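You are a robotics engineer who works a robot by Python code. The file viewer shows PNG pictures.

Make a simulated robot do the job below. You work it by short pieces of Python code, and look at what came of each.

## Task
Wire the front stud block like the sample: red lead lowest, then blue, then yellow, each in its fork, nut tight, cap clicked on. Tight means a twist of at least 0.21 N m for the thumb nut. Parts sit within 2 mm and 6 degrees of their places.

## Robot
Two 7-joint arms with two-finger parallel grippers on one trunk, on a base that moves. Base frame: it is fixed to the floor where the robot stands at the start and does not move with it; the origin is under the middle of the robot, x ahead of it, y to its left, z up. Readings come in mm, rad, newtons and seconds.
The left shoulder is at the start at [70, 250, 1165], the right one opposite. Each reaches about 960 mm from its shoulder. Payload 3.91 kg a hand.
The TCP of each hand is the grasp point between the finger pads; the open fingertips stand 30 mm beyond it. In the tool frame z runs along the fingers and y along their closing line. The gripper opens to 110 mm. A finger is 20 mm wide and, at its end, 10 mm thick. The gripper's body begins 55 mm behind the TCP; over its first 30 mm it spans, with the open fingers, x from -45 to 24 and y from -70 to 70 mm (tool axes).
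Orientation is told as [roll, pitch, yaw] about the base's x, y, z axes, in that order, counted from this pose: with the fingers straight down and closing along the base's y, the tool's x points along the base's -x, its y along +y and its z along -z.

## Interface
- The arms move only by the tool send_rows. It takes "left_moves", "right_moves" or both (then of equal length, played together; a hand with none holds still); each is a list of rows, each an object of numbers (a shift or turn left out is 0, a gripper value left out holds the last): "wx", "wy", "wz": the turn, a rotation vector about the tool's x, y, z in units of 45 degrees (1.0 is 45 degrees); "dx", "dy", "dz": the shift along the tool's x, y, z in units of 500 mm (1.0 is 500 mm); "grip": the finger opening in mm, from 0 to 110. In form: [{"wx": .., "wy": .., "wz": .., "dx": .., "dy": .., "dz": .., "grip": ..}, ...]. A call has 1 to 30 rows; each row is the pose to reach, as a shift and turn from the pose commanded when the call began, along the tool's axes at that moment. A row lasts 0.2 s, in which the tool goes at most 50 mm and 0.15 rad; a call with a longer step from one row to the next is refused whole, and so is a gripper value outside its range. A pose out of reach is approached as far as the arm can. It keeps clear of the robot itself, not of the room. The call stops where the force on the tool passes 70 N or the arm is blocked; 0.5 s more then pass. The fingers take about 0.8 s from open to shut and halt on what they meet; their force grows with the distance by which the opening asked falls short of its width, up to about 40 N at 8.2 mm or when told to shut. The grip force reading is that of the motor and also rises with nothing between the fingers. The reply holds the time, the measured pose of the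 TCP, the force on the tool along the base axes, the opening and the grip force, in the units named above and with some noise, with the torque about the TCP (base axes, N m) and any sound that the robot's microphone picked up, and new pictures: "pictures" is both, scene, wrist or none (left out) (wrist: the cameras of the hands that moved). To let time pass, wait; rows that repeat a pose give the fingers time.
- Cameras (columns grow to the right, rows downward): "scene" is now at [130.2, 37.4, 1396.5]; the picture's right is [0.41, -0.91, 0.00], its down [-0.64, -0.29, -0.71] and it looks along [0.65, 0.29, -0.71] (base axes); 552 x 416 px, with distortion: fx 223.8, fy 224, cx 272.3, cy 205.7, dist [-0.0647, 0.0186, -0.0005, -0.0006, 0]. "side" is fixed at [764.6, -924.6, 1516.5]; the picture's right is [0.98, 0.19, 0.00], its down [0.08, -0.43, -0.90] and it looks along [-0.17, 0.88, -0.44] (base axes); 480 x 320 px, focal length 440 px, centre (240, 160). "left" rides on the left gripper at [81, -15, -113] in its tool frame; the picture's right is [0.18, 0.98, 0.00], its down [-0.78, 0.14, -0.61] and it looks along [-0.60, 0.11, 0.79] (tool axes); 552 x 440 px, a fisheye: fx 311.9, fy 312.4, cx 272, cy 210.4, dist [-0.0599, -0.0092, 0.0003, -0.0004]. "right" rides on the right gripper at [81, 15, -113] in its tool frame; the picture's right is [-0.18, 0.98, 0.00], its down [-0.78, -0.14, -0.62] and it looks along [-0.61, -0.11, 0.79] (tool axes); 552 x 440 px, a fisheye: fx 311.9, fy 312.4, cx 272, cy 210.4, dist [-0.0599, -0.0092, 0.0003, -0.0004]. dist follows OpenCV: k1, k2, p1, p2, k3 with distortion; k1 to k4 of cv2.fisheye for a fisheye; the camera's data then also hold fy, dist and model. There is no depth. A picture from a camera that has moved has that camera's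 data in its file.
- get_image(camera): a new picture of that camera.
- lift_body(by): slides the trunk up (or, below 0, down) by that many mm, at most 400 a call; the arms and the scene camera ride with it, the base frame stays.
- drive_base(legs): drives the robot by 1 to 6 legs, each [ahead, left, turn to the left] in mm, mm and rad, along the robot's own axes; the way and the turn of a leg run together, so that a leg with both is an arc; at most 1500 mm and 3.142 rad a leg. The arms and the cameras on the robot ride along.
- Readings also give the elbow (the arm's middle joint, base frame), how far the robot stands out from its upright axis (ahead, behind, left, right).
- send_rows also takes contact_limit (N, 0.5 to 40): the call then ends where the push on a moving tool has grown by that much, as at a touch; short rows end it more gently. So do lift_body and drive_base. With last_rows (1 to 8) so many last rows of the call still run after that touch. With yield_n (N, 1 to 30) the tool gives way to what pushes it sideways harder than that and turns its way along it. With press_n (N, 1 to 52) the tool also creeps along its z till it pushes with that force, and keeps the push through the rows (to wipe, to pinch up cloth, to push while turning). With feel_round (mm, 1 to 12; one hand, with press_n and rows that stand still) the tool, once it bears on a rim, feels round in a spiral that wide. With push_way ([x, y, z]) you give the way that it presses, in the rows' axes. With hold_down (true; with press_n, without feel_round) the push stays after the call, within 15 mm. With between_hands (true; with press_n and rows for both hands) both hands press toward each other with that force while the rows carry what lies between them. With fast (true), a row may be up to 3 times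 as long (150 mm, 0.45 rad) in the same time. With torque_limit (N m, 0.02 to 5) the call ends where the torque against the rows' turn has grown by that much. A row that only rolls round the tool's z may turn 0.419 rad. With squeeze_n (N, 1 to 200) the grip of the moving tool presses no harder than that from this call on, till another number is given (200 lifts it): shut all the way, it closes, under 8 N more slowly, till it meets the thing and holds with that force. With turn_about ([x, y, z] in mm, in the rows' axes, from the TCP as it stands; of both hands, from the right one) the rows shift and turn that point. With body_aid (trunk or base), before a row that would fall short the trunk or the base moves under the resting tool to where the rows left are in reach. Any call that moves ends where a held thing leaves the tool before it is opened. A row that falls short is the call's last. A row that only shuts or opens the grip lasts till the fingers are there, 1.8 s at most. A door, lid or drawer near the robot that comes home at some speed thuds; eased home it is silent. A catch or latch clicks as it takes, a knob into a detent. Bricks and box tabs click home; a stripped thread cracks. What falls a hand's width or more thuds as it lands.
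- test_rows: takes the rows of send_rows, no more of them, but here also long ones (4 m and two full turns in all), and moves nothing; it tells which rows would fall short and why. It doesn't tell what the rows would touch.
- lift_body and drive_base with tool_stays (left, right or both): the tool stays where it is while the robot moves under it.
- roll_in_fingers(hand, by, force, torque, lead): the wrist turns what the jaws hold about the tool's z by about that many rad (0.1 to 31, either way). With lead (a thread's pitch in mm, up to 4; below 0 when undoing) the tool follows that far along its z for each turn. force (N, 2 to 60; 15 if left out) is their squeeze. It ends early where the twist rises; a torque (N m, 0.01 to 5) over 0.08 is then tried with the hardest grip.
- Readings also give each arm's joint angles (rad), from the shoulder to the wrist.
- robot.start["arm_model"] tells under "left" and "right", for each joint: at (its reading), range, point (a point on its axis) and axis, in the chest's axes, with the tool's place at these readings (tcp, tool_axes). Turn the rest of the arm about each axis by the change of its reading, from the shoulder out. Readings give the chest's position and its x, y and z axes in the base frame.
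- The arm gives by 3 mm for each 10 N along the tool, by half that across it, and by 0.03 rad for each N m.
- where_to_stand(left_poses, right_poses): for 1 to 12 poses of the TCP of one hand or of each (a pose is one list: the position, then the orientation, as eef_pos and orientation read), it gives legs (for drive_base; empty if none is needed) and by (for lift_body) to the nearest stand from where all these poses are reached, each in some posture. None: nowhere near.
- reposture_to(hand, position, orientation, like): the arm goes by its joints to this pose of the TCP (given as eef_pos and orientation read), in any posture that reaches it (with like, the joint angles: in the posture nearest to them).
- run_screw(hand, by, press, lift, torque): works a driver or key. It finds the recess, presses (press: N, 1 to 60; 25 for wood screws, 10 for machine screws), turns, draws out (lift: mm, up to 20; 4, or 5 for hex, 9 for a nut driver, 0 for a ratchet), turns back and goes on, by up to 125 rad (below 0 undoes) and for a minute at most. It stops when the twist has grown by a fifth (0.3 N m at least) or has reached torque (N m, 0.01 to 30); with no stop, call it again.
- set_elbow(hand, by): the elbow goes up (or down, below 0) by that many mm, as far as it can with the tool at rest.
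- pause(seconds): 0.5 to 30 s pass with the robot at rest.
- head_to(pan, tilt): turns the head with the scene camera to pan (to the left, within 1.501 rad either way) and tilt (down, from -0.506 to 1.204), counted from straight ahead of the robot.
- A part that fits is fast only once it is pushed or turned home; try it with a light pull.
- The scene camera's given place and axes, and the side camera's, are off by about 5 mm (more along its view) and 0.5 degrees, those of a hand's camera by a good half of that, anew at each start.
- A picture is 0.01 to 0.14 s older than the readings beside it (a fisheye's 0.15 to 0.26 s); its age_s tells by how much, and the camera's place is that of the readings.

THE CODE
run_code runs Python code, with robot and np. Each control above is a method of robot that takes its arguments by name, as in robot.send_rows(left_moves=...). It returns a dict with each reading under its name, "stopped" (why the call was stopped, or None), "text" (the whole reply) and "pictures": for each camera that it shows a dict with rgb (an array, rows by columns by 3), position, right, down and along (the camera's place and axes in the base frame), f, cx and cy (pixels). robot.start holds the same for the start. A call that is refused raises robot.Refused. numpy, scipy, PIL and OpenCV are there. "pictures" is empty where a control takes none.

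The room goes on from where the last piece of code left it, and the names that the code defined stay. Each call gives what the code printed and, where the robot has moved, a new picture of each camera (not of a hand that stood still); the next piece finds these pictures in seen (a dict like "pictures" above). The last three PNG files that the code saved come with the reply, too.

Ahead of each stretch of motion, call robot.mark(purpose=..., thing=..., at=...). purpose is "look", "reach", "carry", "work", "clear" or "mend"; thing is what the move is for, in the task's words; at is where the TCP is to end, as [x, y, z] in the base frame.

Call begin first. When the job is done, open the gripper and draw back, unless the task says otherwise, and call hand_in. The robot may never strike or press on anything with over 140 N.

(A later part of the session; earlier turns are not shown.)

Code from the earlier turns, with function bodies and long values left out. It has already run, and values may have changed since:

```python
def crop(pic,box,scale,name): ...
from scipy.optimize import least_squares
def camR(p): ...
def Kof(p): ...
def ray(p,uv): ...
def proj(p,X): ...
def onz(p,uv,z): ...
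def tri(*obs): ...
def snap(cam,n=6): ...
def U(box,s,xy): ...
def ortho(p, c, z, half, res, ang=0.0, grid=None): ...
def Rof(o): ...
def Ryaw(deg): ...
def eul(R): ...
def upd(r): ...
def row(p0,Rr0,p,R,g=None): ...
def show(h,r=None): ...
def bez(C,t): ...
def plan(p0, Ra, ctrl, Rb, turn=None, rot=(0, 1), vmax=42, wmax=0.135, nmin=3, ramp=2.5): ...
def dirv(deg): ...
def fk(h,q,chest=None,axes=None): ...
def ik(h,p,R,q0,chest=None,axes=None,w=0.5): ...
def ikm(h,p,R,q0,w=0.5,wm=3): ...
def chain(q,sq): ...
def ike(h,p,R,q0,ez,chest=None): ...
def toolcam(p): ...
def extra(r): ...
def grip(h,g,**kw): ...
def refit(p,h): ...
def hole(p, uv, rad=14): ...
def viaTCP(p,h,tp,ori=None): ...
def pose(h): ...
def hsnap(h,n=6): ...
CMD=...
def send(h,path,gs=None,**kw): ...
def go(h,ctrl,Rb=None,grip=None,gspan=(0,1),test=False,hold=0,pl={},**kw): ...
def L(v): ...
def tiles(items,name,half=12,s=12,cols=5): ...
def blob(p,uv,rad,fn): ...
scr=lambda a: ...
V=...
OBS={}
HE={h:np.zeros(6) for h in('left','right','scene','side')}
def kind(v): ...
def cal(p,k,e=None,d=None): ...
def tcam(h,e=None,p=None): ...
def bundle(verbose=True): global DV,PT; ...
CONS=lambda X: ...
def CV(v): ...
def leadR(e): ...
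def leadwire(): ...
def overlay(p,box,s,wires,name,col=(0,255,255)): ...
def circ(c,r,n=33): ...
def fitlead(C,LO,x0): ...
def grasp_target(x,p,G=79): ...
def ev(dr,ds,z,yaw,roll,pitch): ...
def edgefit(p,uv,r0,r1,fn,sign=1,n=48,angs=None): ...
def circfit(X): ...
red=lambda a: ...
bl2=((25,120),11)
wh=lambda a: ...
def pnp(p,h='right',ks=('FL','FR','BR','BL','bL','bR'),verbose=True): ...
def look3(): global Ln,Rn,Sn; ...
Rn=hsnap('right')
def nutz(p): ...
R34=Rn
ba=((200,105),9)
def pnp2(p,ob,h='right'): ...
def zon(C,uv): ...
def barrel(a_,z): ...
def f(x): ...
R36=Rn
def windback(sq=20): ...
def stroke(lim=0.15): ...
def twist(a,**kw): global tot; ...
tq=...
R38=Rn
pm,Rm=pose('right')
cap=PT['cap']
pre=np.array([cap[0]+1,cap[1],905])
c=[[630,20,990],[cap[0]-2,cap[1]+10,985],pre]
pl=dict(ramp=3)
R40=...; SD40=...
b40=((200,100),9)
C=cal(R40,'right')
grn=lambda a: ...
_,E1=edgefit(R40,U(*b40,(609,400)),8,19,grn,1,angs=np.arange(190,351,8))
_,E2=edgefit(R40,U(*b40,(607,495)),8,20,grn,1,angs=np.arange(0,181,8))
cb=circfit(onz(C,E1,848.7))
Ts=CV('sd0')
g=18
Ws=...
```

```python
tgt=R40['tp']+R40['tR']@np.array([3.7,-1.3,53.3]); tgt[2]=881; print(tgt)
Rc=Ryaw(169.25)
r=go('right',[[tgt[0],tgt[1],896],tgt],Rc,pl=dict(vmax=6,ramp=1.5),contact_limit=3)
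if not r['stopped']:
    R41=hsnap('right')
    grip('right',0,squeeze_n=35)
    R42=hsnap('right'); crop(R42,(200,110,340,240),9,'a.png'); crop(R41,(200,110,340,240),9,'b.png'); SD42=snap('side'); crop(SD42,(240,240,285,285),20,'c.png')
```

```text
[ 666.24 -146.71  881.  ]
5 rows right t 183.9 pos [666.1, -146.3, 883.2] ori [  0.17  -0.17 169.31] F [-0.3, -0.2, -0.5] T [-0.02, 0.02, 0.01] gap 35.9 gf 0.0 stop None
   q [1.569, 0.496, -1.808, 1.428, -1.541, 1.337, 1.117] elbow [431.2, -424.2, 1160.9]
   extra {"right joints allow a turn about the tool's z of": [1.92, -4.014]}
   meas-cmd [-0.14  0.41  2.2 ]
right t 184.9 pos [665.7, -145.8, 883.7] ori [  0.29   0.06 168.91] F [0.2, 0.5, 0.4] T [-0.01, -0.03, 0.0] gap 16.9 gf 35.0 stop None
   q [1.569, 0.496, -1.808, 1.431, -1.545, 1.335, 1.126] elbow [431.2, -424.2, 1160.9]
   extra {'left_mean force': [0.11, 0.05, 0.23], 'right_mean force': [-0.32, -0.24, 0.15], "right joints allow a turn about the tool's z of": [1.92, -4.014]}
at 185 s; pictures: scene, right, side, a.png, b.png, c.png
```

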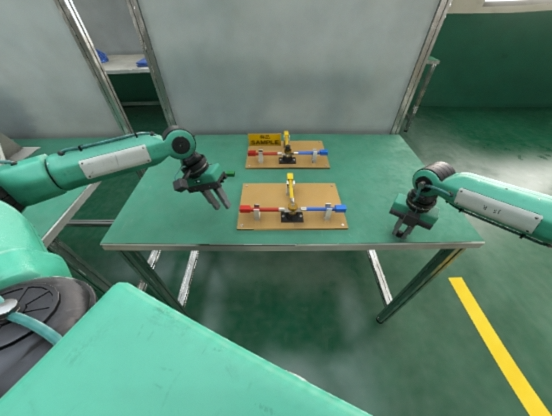

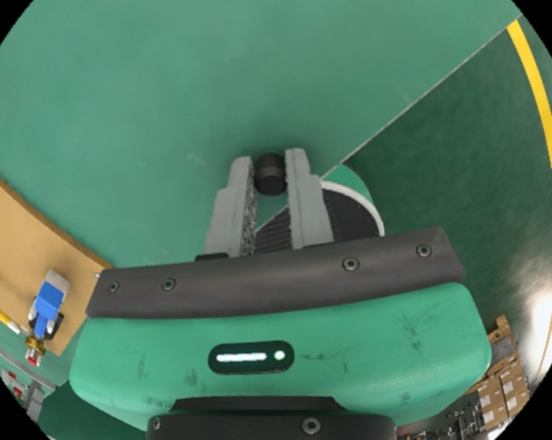

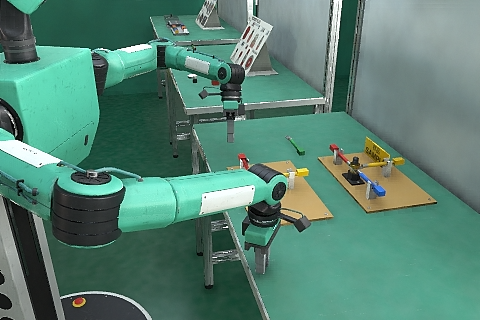

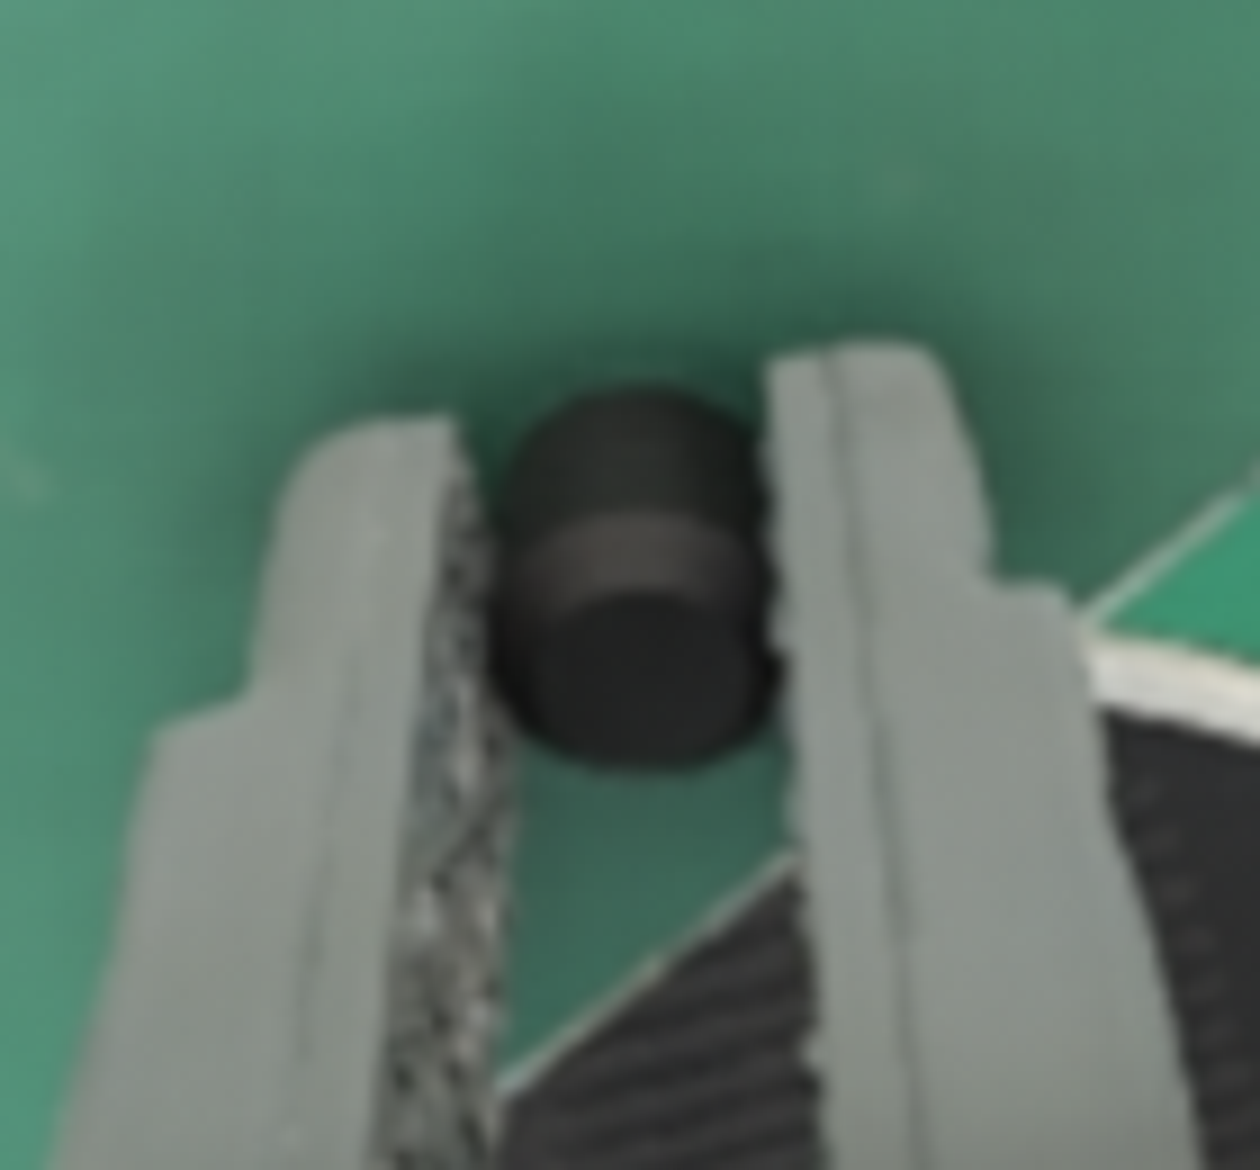

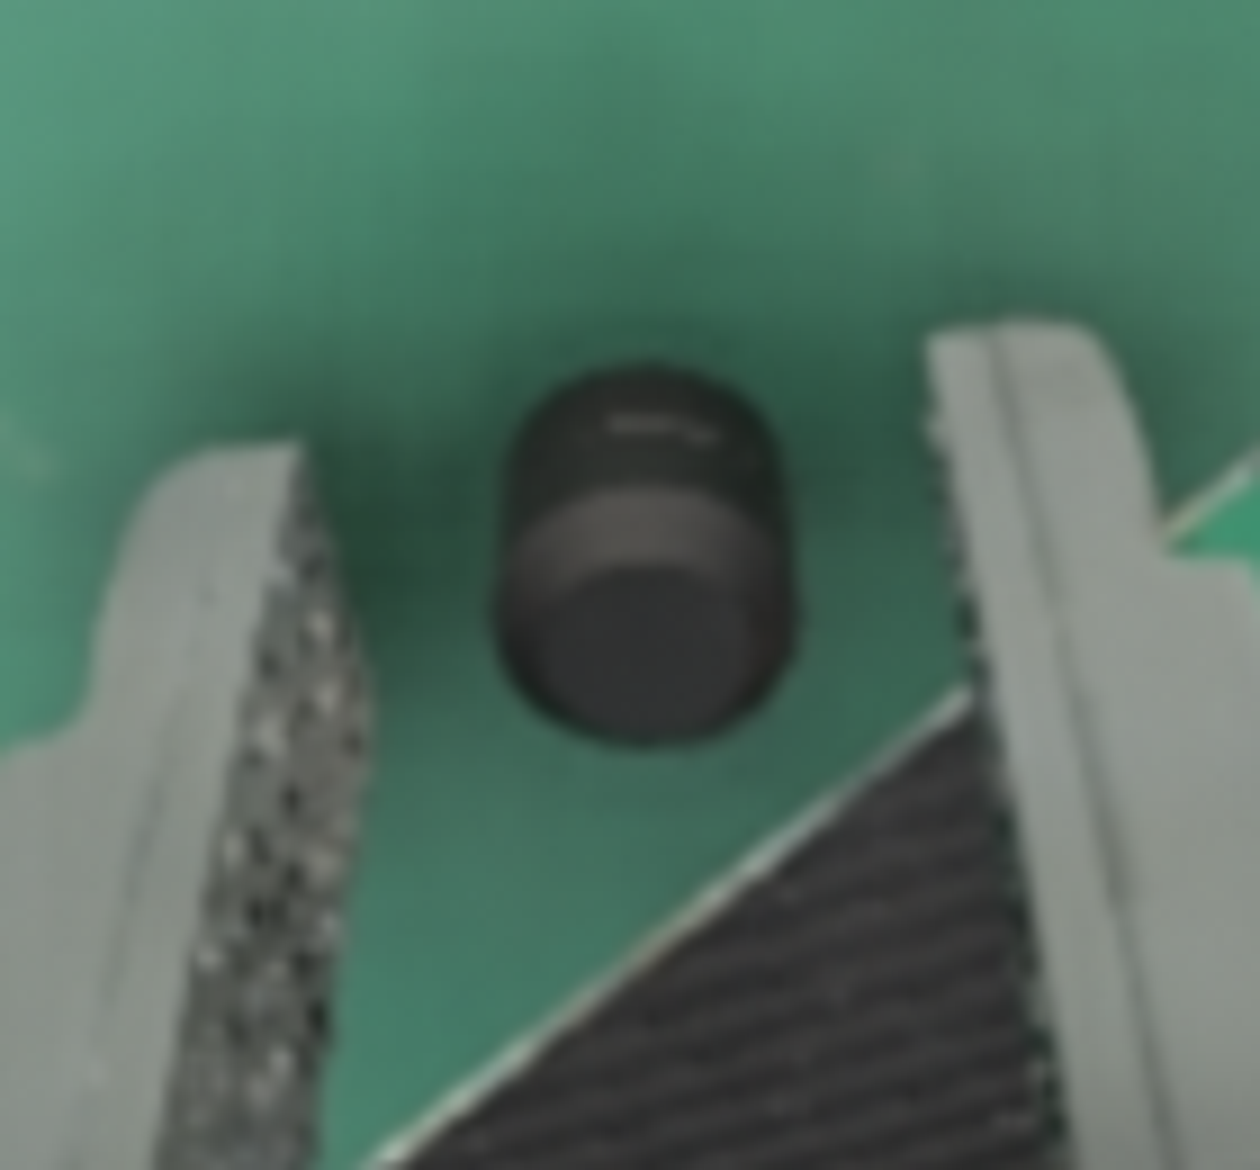

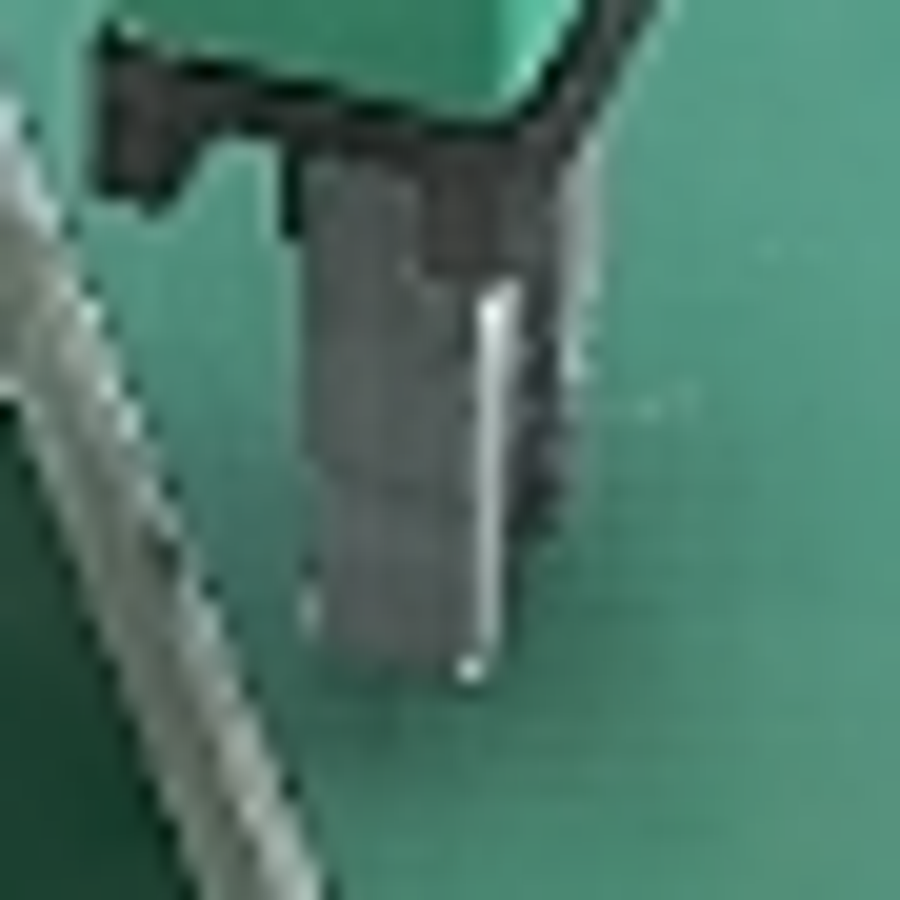

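```python
CMD['right']=(np.array([666.0,-146.2,882.5]),Rof(np.radians([0.12,0,169.15])))
s0=PT['studtop']*[1,1,0]
tg=s0+[0.5,-0.5,966]; YC=134
c=[[666,-146,1000],[640,0,985],[tg[0]+3,tg[1]-12,1000],tg]; pl=dict(vmax=36,wmax=0.1,rot=(0.2,0.95),ramp=3)
for p,R in plan(*CMD['right'],c,Ryaw(YC),**pl): print(p,np.degrees(eul(R)[2]).round(0))
if go('right',c,Ryaw(YC),test=1,pl=pl):
    robot.mark(purpose='carry',thing='cap',at=L([tg[0],tg[1],950]))
    go('right',c,Ryaw(YC),pl=pl,hold=1)
    look3(); R43=Rn; L43=Ln; SD43=Sn
```

```text
[ 665.97 -146.04  888.45] 169.0
[ 665.53 -143.58  906.09] 169.0
[ 663.27 -131.42  932.92] 169.0
[ 658.18 -105.18  956.19] 169.0
[651.71 -73.09 970.24] 167.0
[644.64 -39.16 978.64] 163.0
[637.23  -4.62 983.67] 159.0
[629.57  30.12 986.46] 154.0
[621.71  64.92 987.53] 148.0
[613.66  99.68 986.97] 143.0
[605.44 134.3  984.28] 138.0
[598.53 162.65 978.74] 135.0
[594.7  178.03 970.85] 134.0
[593.89 181.27 966.  ] 134.0
14 rows
every row is in reach
15 rows right t 188.3 pos [593.3, 181.8, 964.9] ori [ -0.29   0.17 134.01] F [0.5, -1.0, -0.5] T [-0.01, 0.03, -0.02] gap 16.9 gf 34.9 stop None
   q [1.667, -0.162, -1.742, 1.126, -1.41, 1.44, 2.072] elbow [460.3, -163.7, 1203.5]
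   extra {"right joints allow a turn about the tool's z of": [0.873, -5.061]}
   meas-cmd [-0.59  0.53 -1.1 ]
at 188 s; pictures: scene, right, side, a.png, b.png, c.png
```

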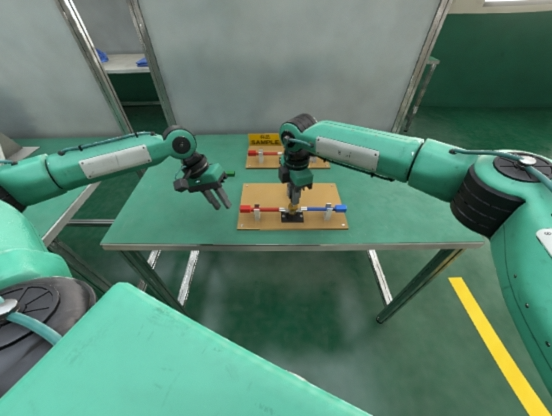

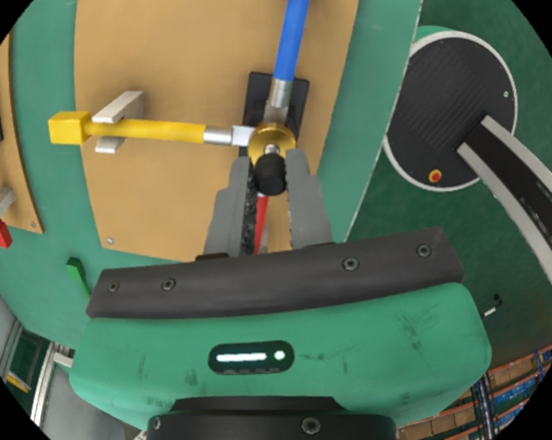

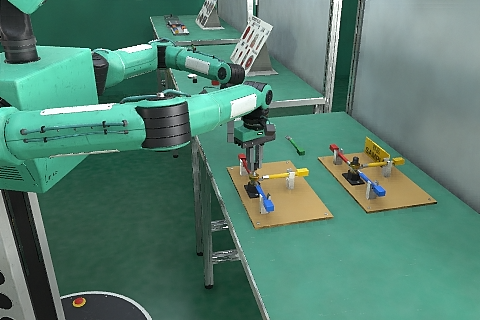

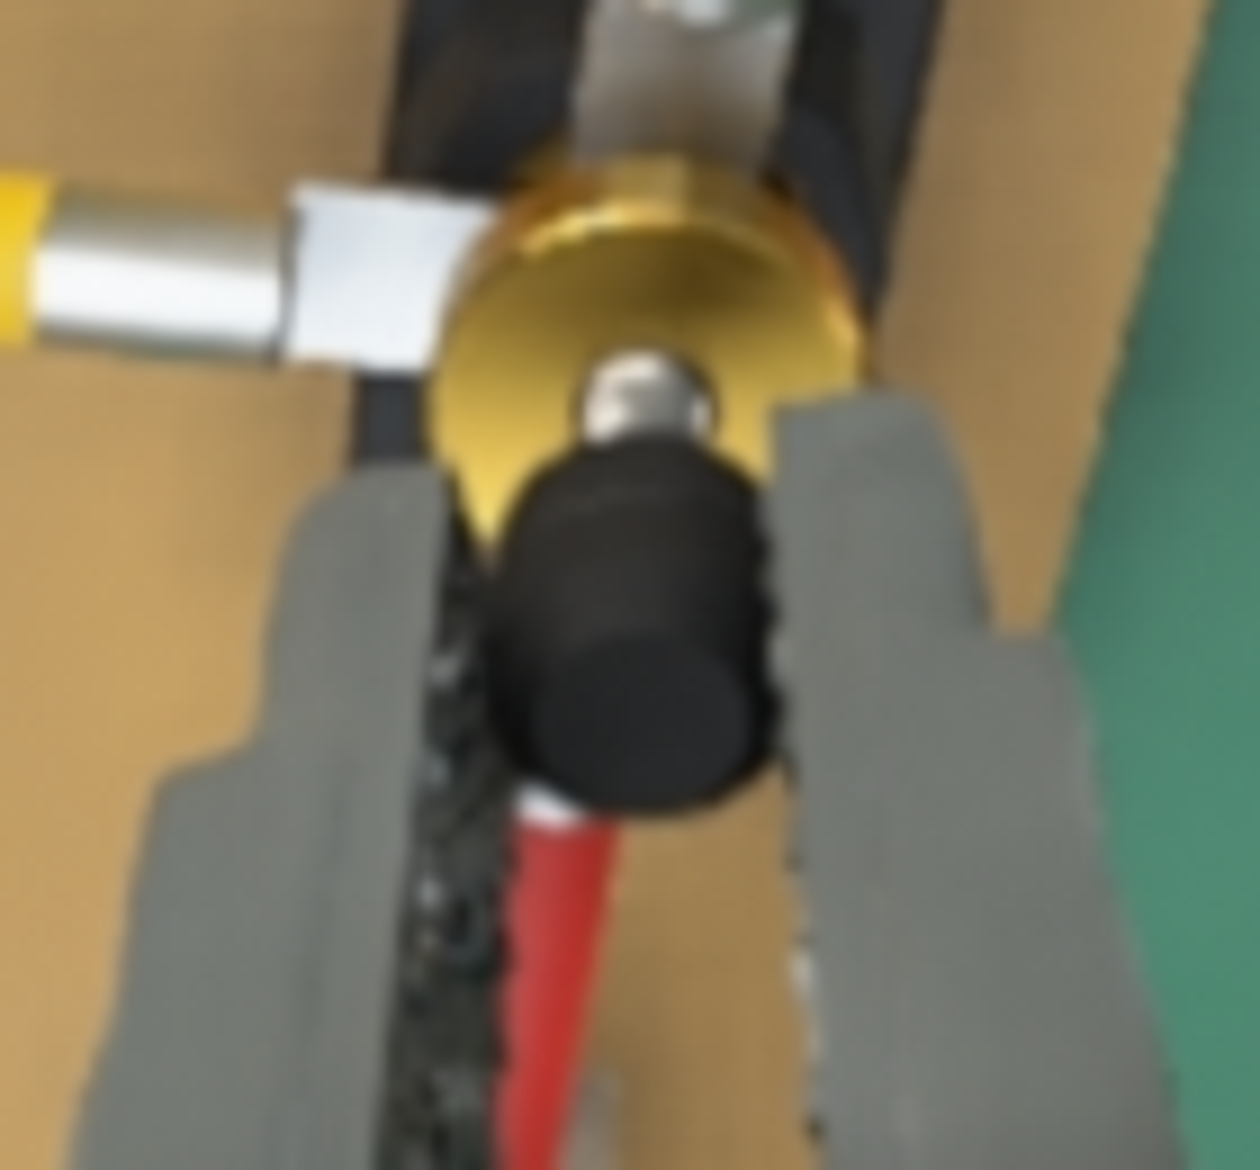

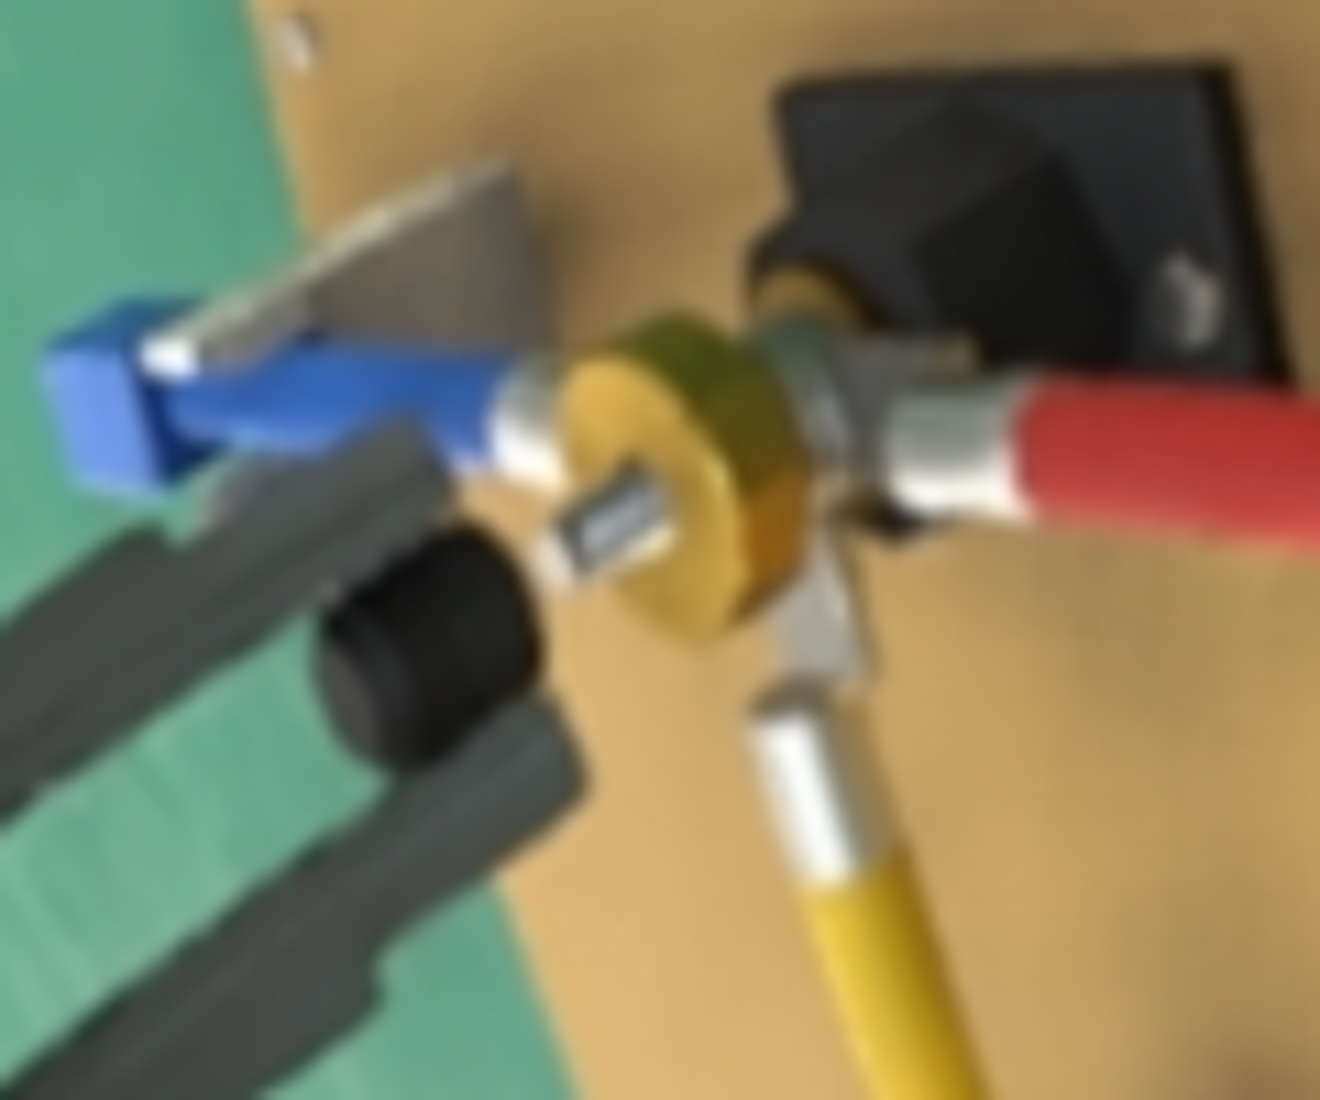

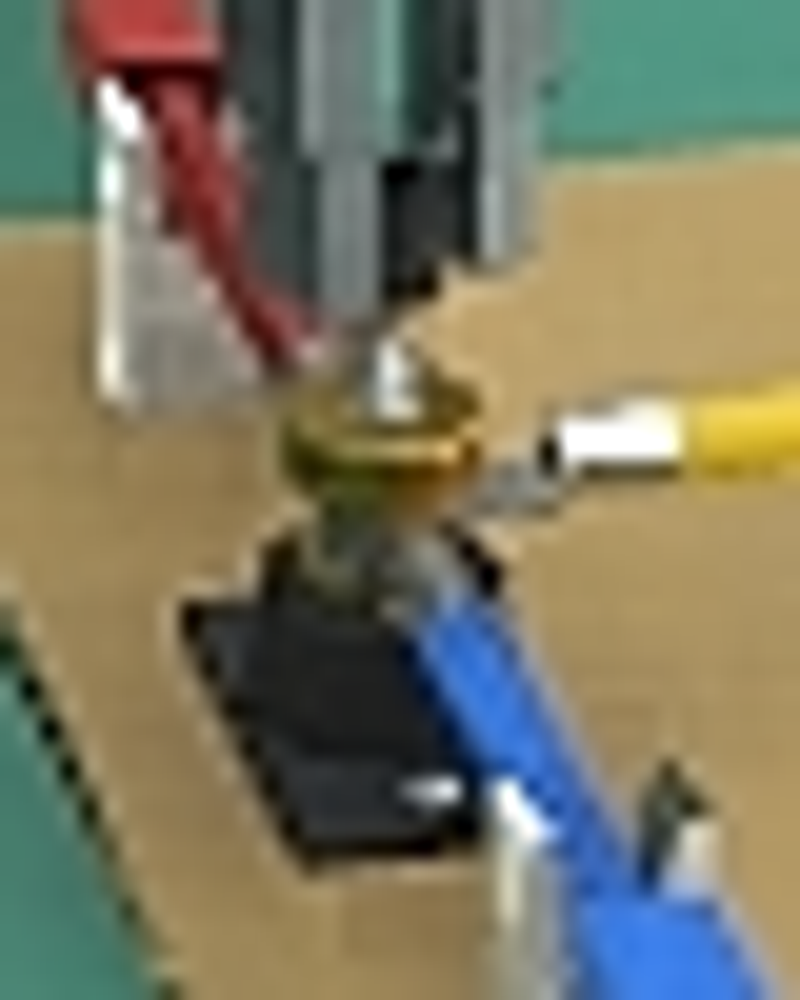

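```python
T=CV('L26'); T['rgb']=L43['rgb']
e=np.array(U(*bl2,(554,561)))-proj(T,PT['studtop']); print('left view shift',e)
zn=least_squares(lambda z:proj(T,s0+[0,0,z[0]])+e-np.array(U(*bl2,(651,497))),[910.]).x[0]; print('nut top',zn)
PT['nuttop']=s0+[0,0,zn]
C,tp=pnp2(R43,{'nuttop':U(*ba,(646,411)),'BL':blob(R43,(110,241),6,wh)})
X,er=tri((C,U(*ba,(643,724))),(T,np.array(U(*bl2,(349,693)))-e)); print(X,er,X-s0,R43['tR'].T@(X-tp))
Ws=[circ(X,5.8),circ(X-[0,0,3],8.9),circ(X-[0,0,18],8.9),circ(PT['nuttop'],14.8),circ(PT['nuttop'],4.6),circ(PT['studtop'],3.5)]
overlay(C,(200,105,340,235),9,Ws,'a.png'); overlay(T,(40,135,110,205),17,Ws,'b.png'); Ts=CV('sd0'); Ts['rgb']=SD43['rgb']; overlay(Ts,(235,155,275,205),20,Ws,'c.png')
```

```text
left view shift [0.39 0.06]
nut top 911.114484482788
pnp [594.47 180.38 966.58] [ 1.17 -1.42  1.68  1.06 -0.12  1.34] {'nuttop': 0.2, 'BL': 0.5}
[592.88 182.07 949.3 ] [0.26 0.26] [ -0.51   0.3  949.3 ] [-2.4   0.02 17.26]
at 188 s; pictures: a.png, b.png, c.png
```

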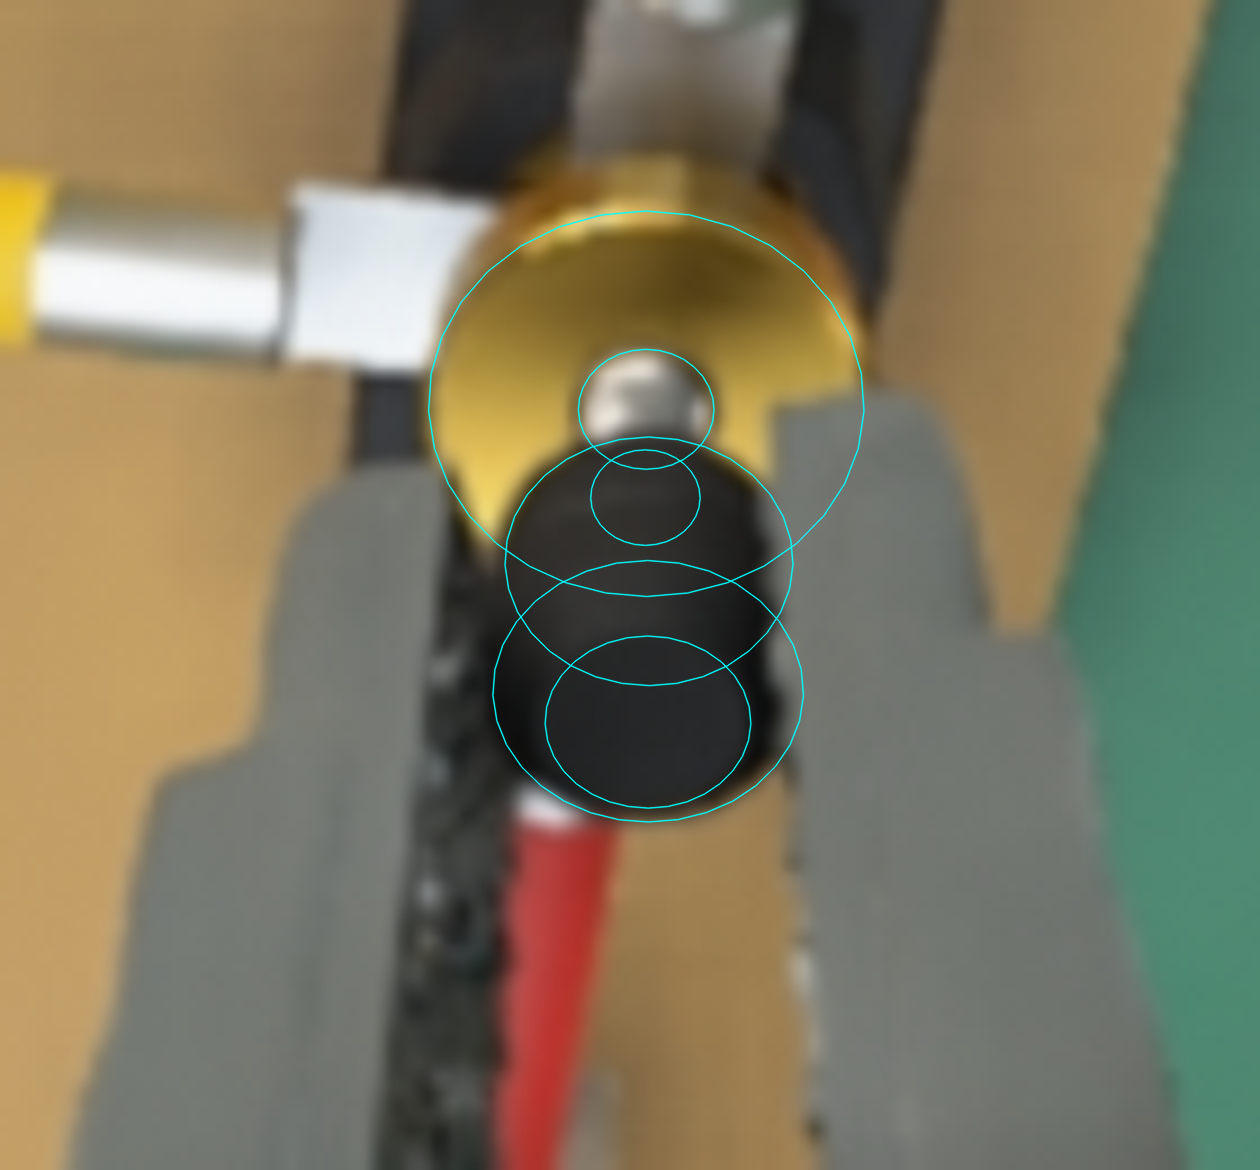

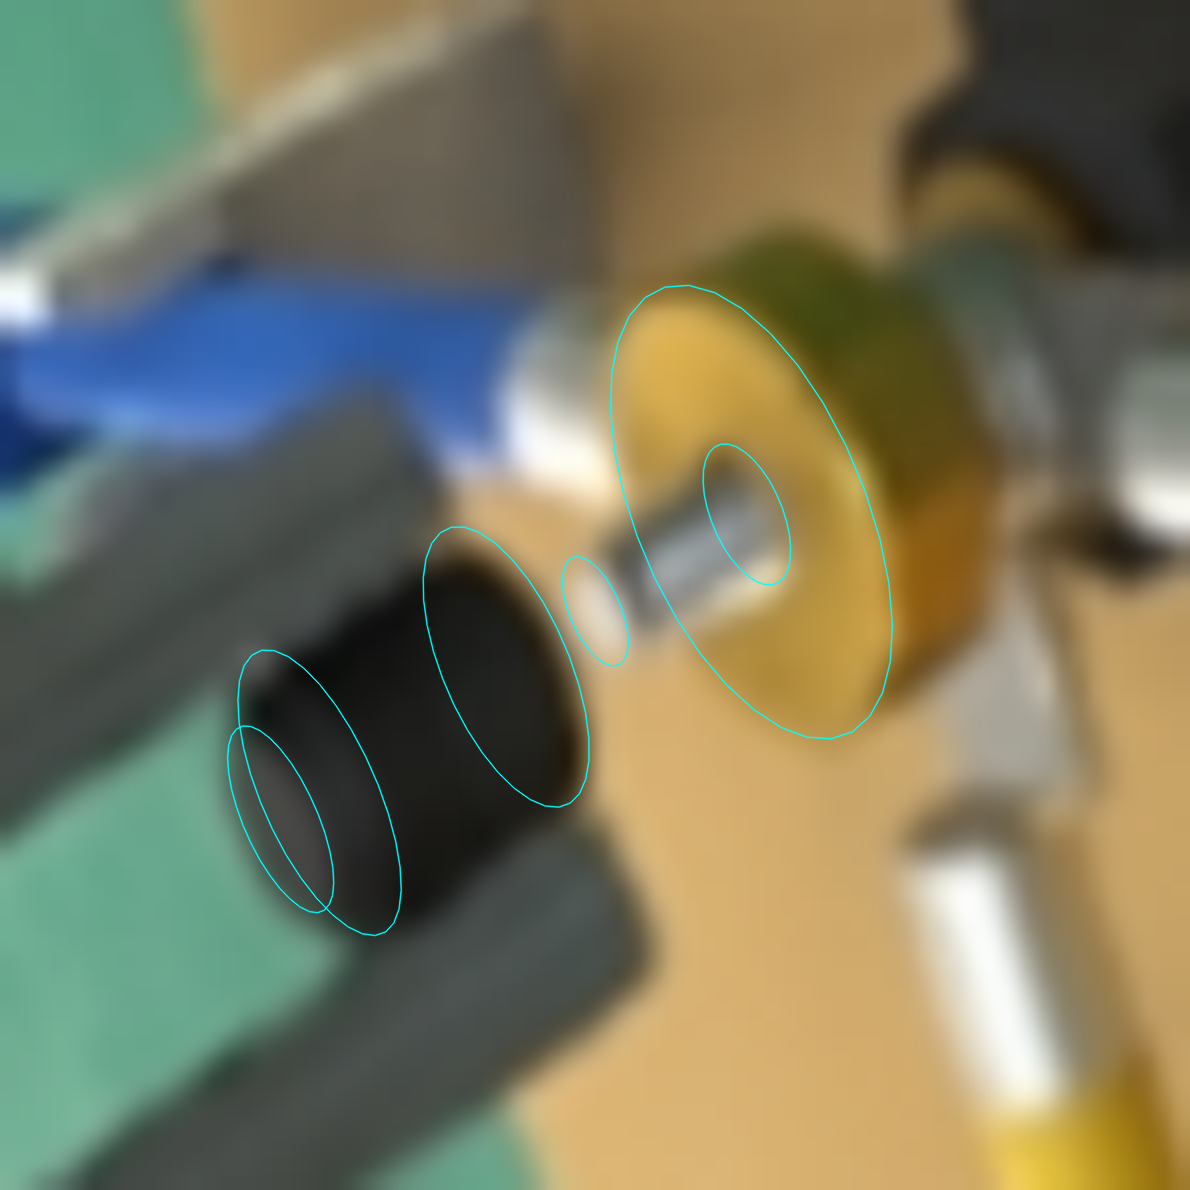

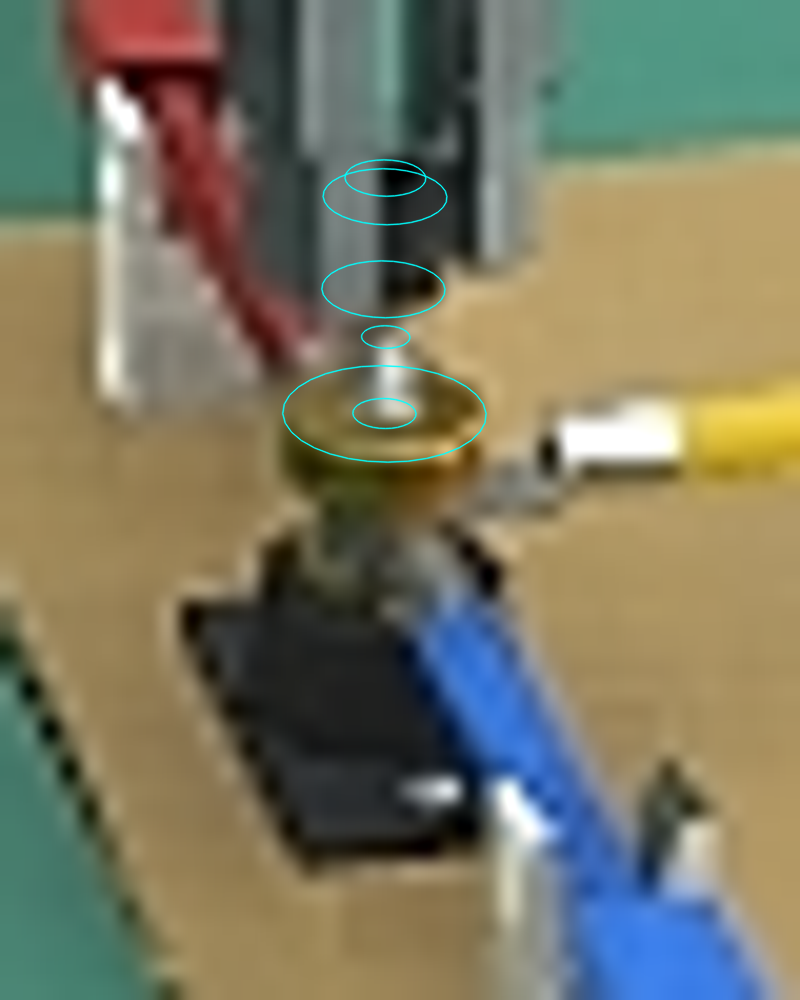

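```python
p0,Ra=CMD['right']; p1=p0+[0.15,-0.2,0]
zs=[964,961,959,957.5,956,954.5,953,951.5,950,949,948,947,946,945,944]
r=send('right',[(np.array([p1[0],p1[1],z]),Ra) for z in zs],contact_limit=4); print(r['text'][-250:])
look3()
def capover(z):
    T['rgb']=Ln['rgb']; X=s0+[0,0,z]; overlay(T,(40,135,110,205),17,[circ(X,5.8),circ(X-[0,0,3],8.9),circ(X-[0,0,18],8.9),circ(PT['nuttop'],14.8)],'b.png')
zc=950-(964.9-pose('right')[0][2]); print(zc); capover(zc)
```

```text
15 rows right t 191.3 pos [594.7, 181.4, 949.3] ori [ -0.29   0.17 134.13] F [-0.6, -0.7, 0.5] T [0.0, -0.02, 0.01] gap 16.9 gf 34.4 stop stopped in row 13 (right hand): the force on the tool changed by as much as was asked; the commanded pose now lies on the row's line, as far along as the tool got
   q [1.648, -0.164, -1.756, 1.121, -1.424, 1.422, 2.07] elbow [461.7, -164.7, 1191.9]
   extra {"right joints allow a turn about the tool's z of": [0.873, -5.061], 'stopped in row 13 (right hand)': "the force on the tool changed by as much as was asked; the commanded pose now lies on the row's line, as far along as the tool got"}
   meas-cmd [0. 0. 0.]
.0, -0.0036], [0.0, 1.0, -0.0024], [0.0036, 0.0024, 1.0]]
head pan, tilt: [0.428, 0.78]
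stopped in row 13 (right hand): the force on the tool changed by as much as was asked; the commanded pose now lies on the row's line, as far along as the tool got
934.4
at 191 s; pictures: scene, right, side, a.png, c.png, b.png
```

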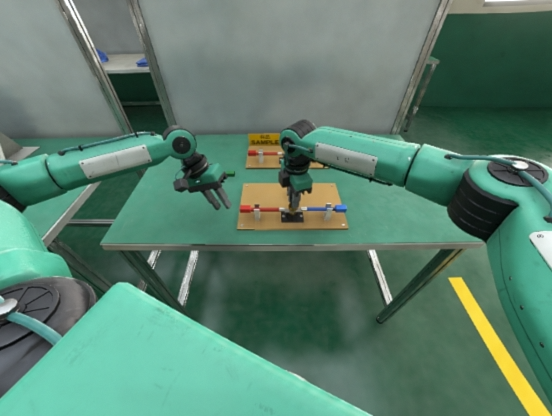

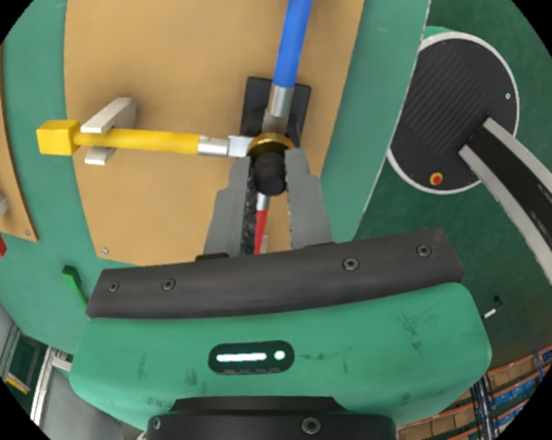

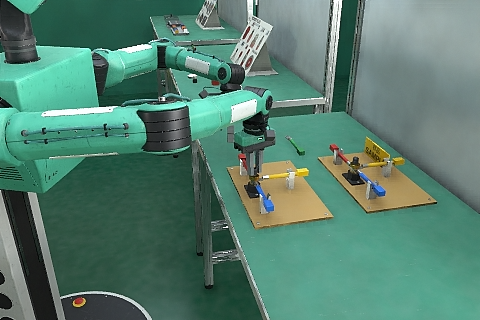

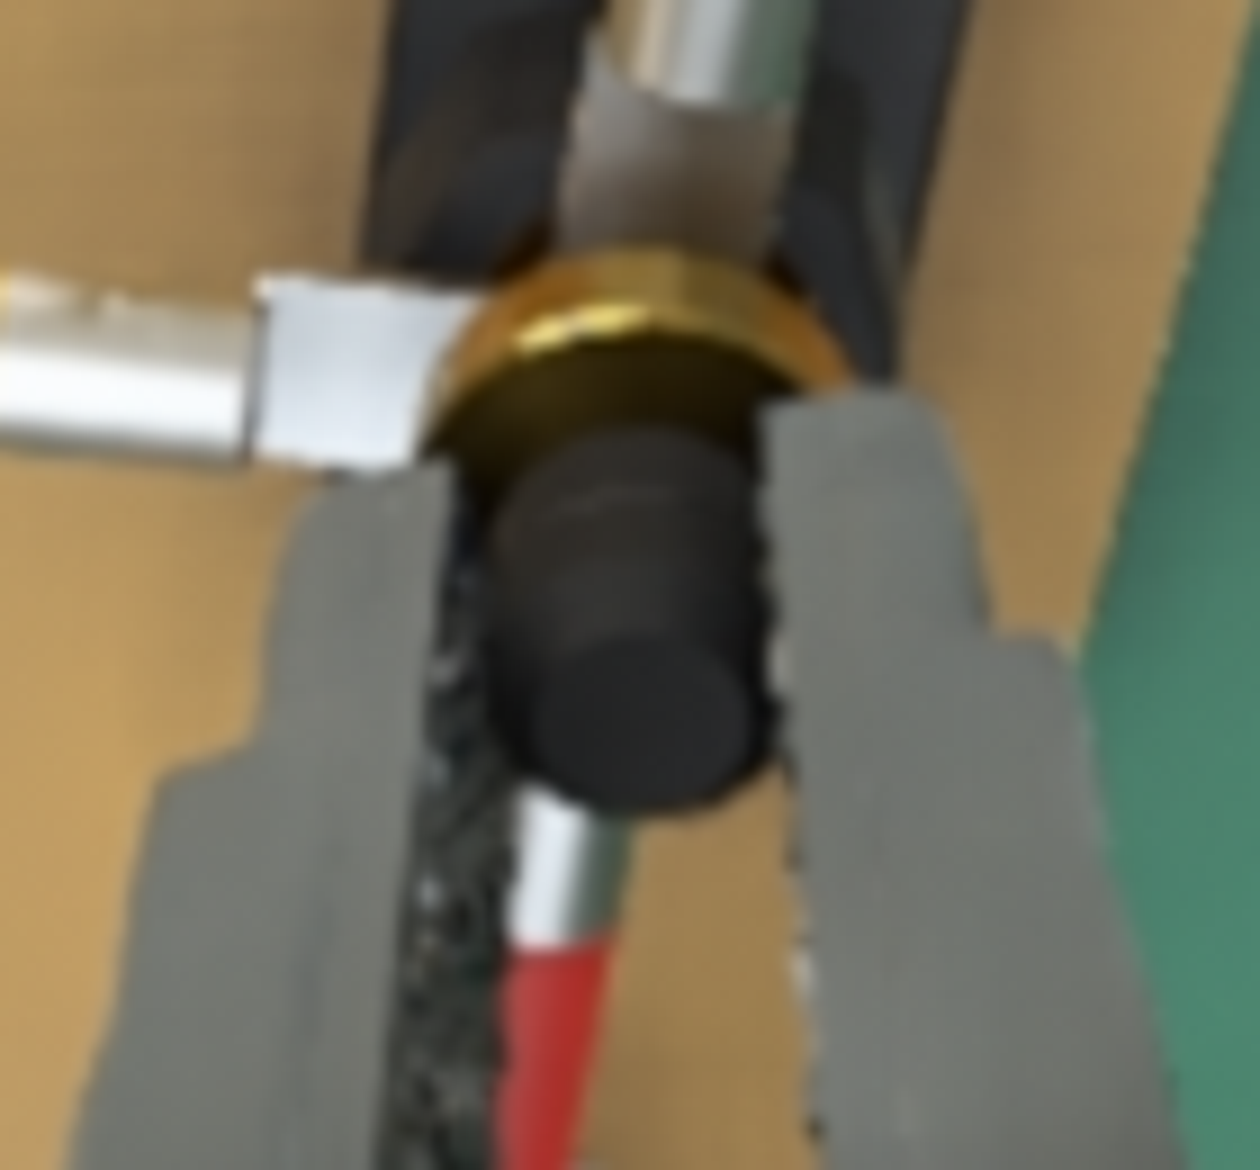

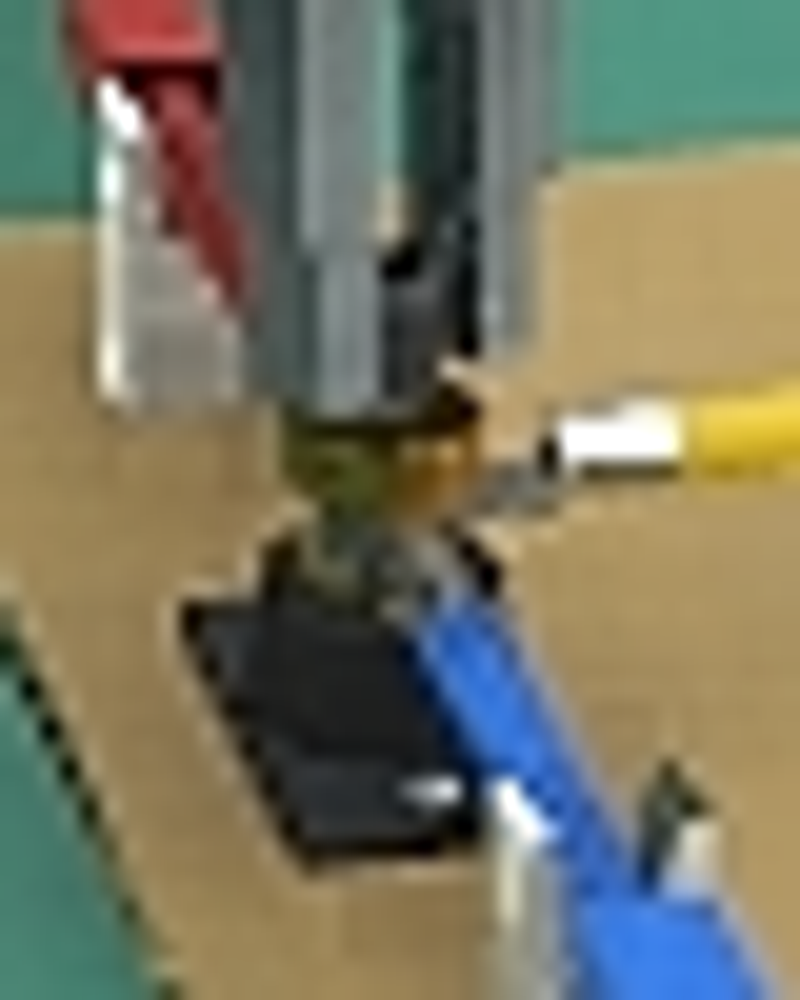

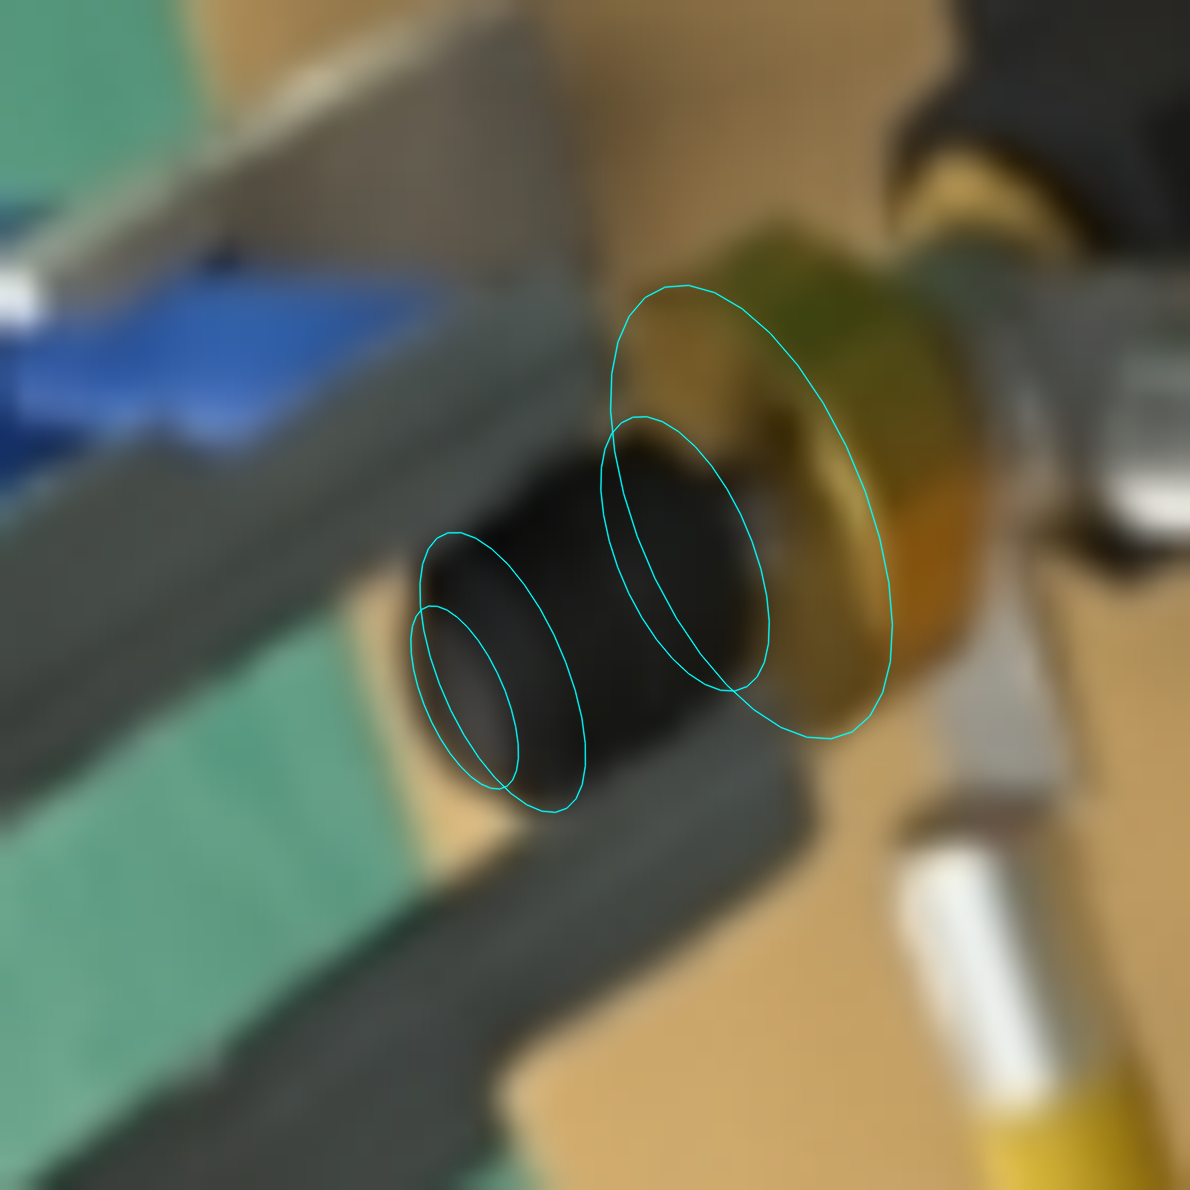

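```python
import inspect
print(pose('right'), CMD['right'])
look3()
```

```text
(array([594.7, 181.4, 949.3]), array([[ 0.7 , -0.72,  0.01],
       [-0.72, -0.7 ,  0.  ],
       [ 0.  , -0.  , -1.  ]])) (array([594.7, 181.4, 949.3]), array([[ 0.7 , -0.72,  0.01],
       [-0.72, -0.7 ,  0.  ],
       [ 0.  , -0.  , -1.  ]]))
at 191 s; pictures: a.png, b.png, c.png
```

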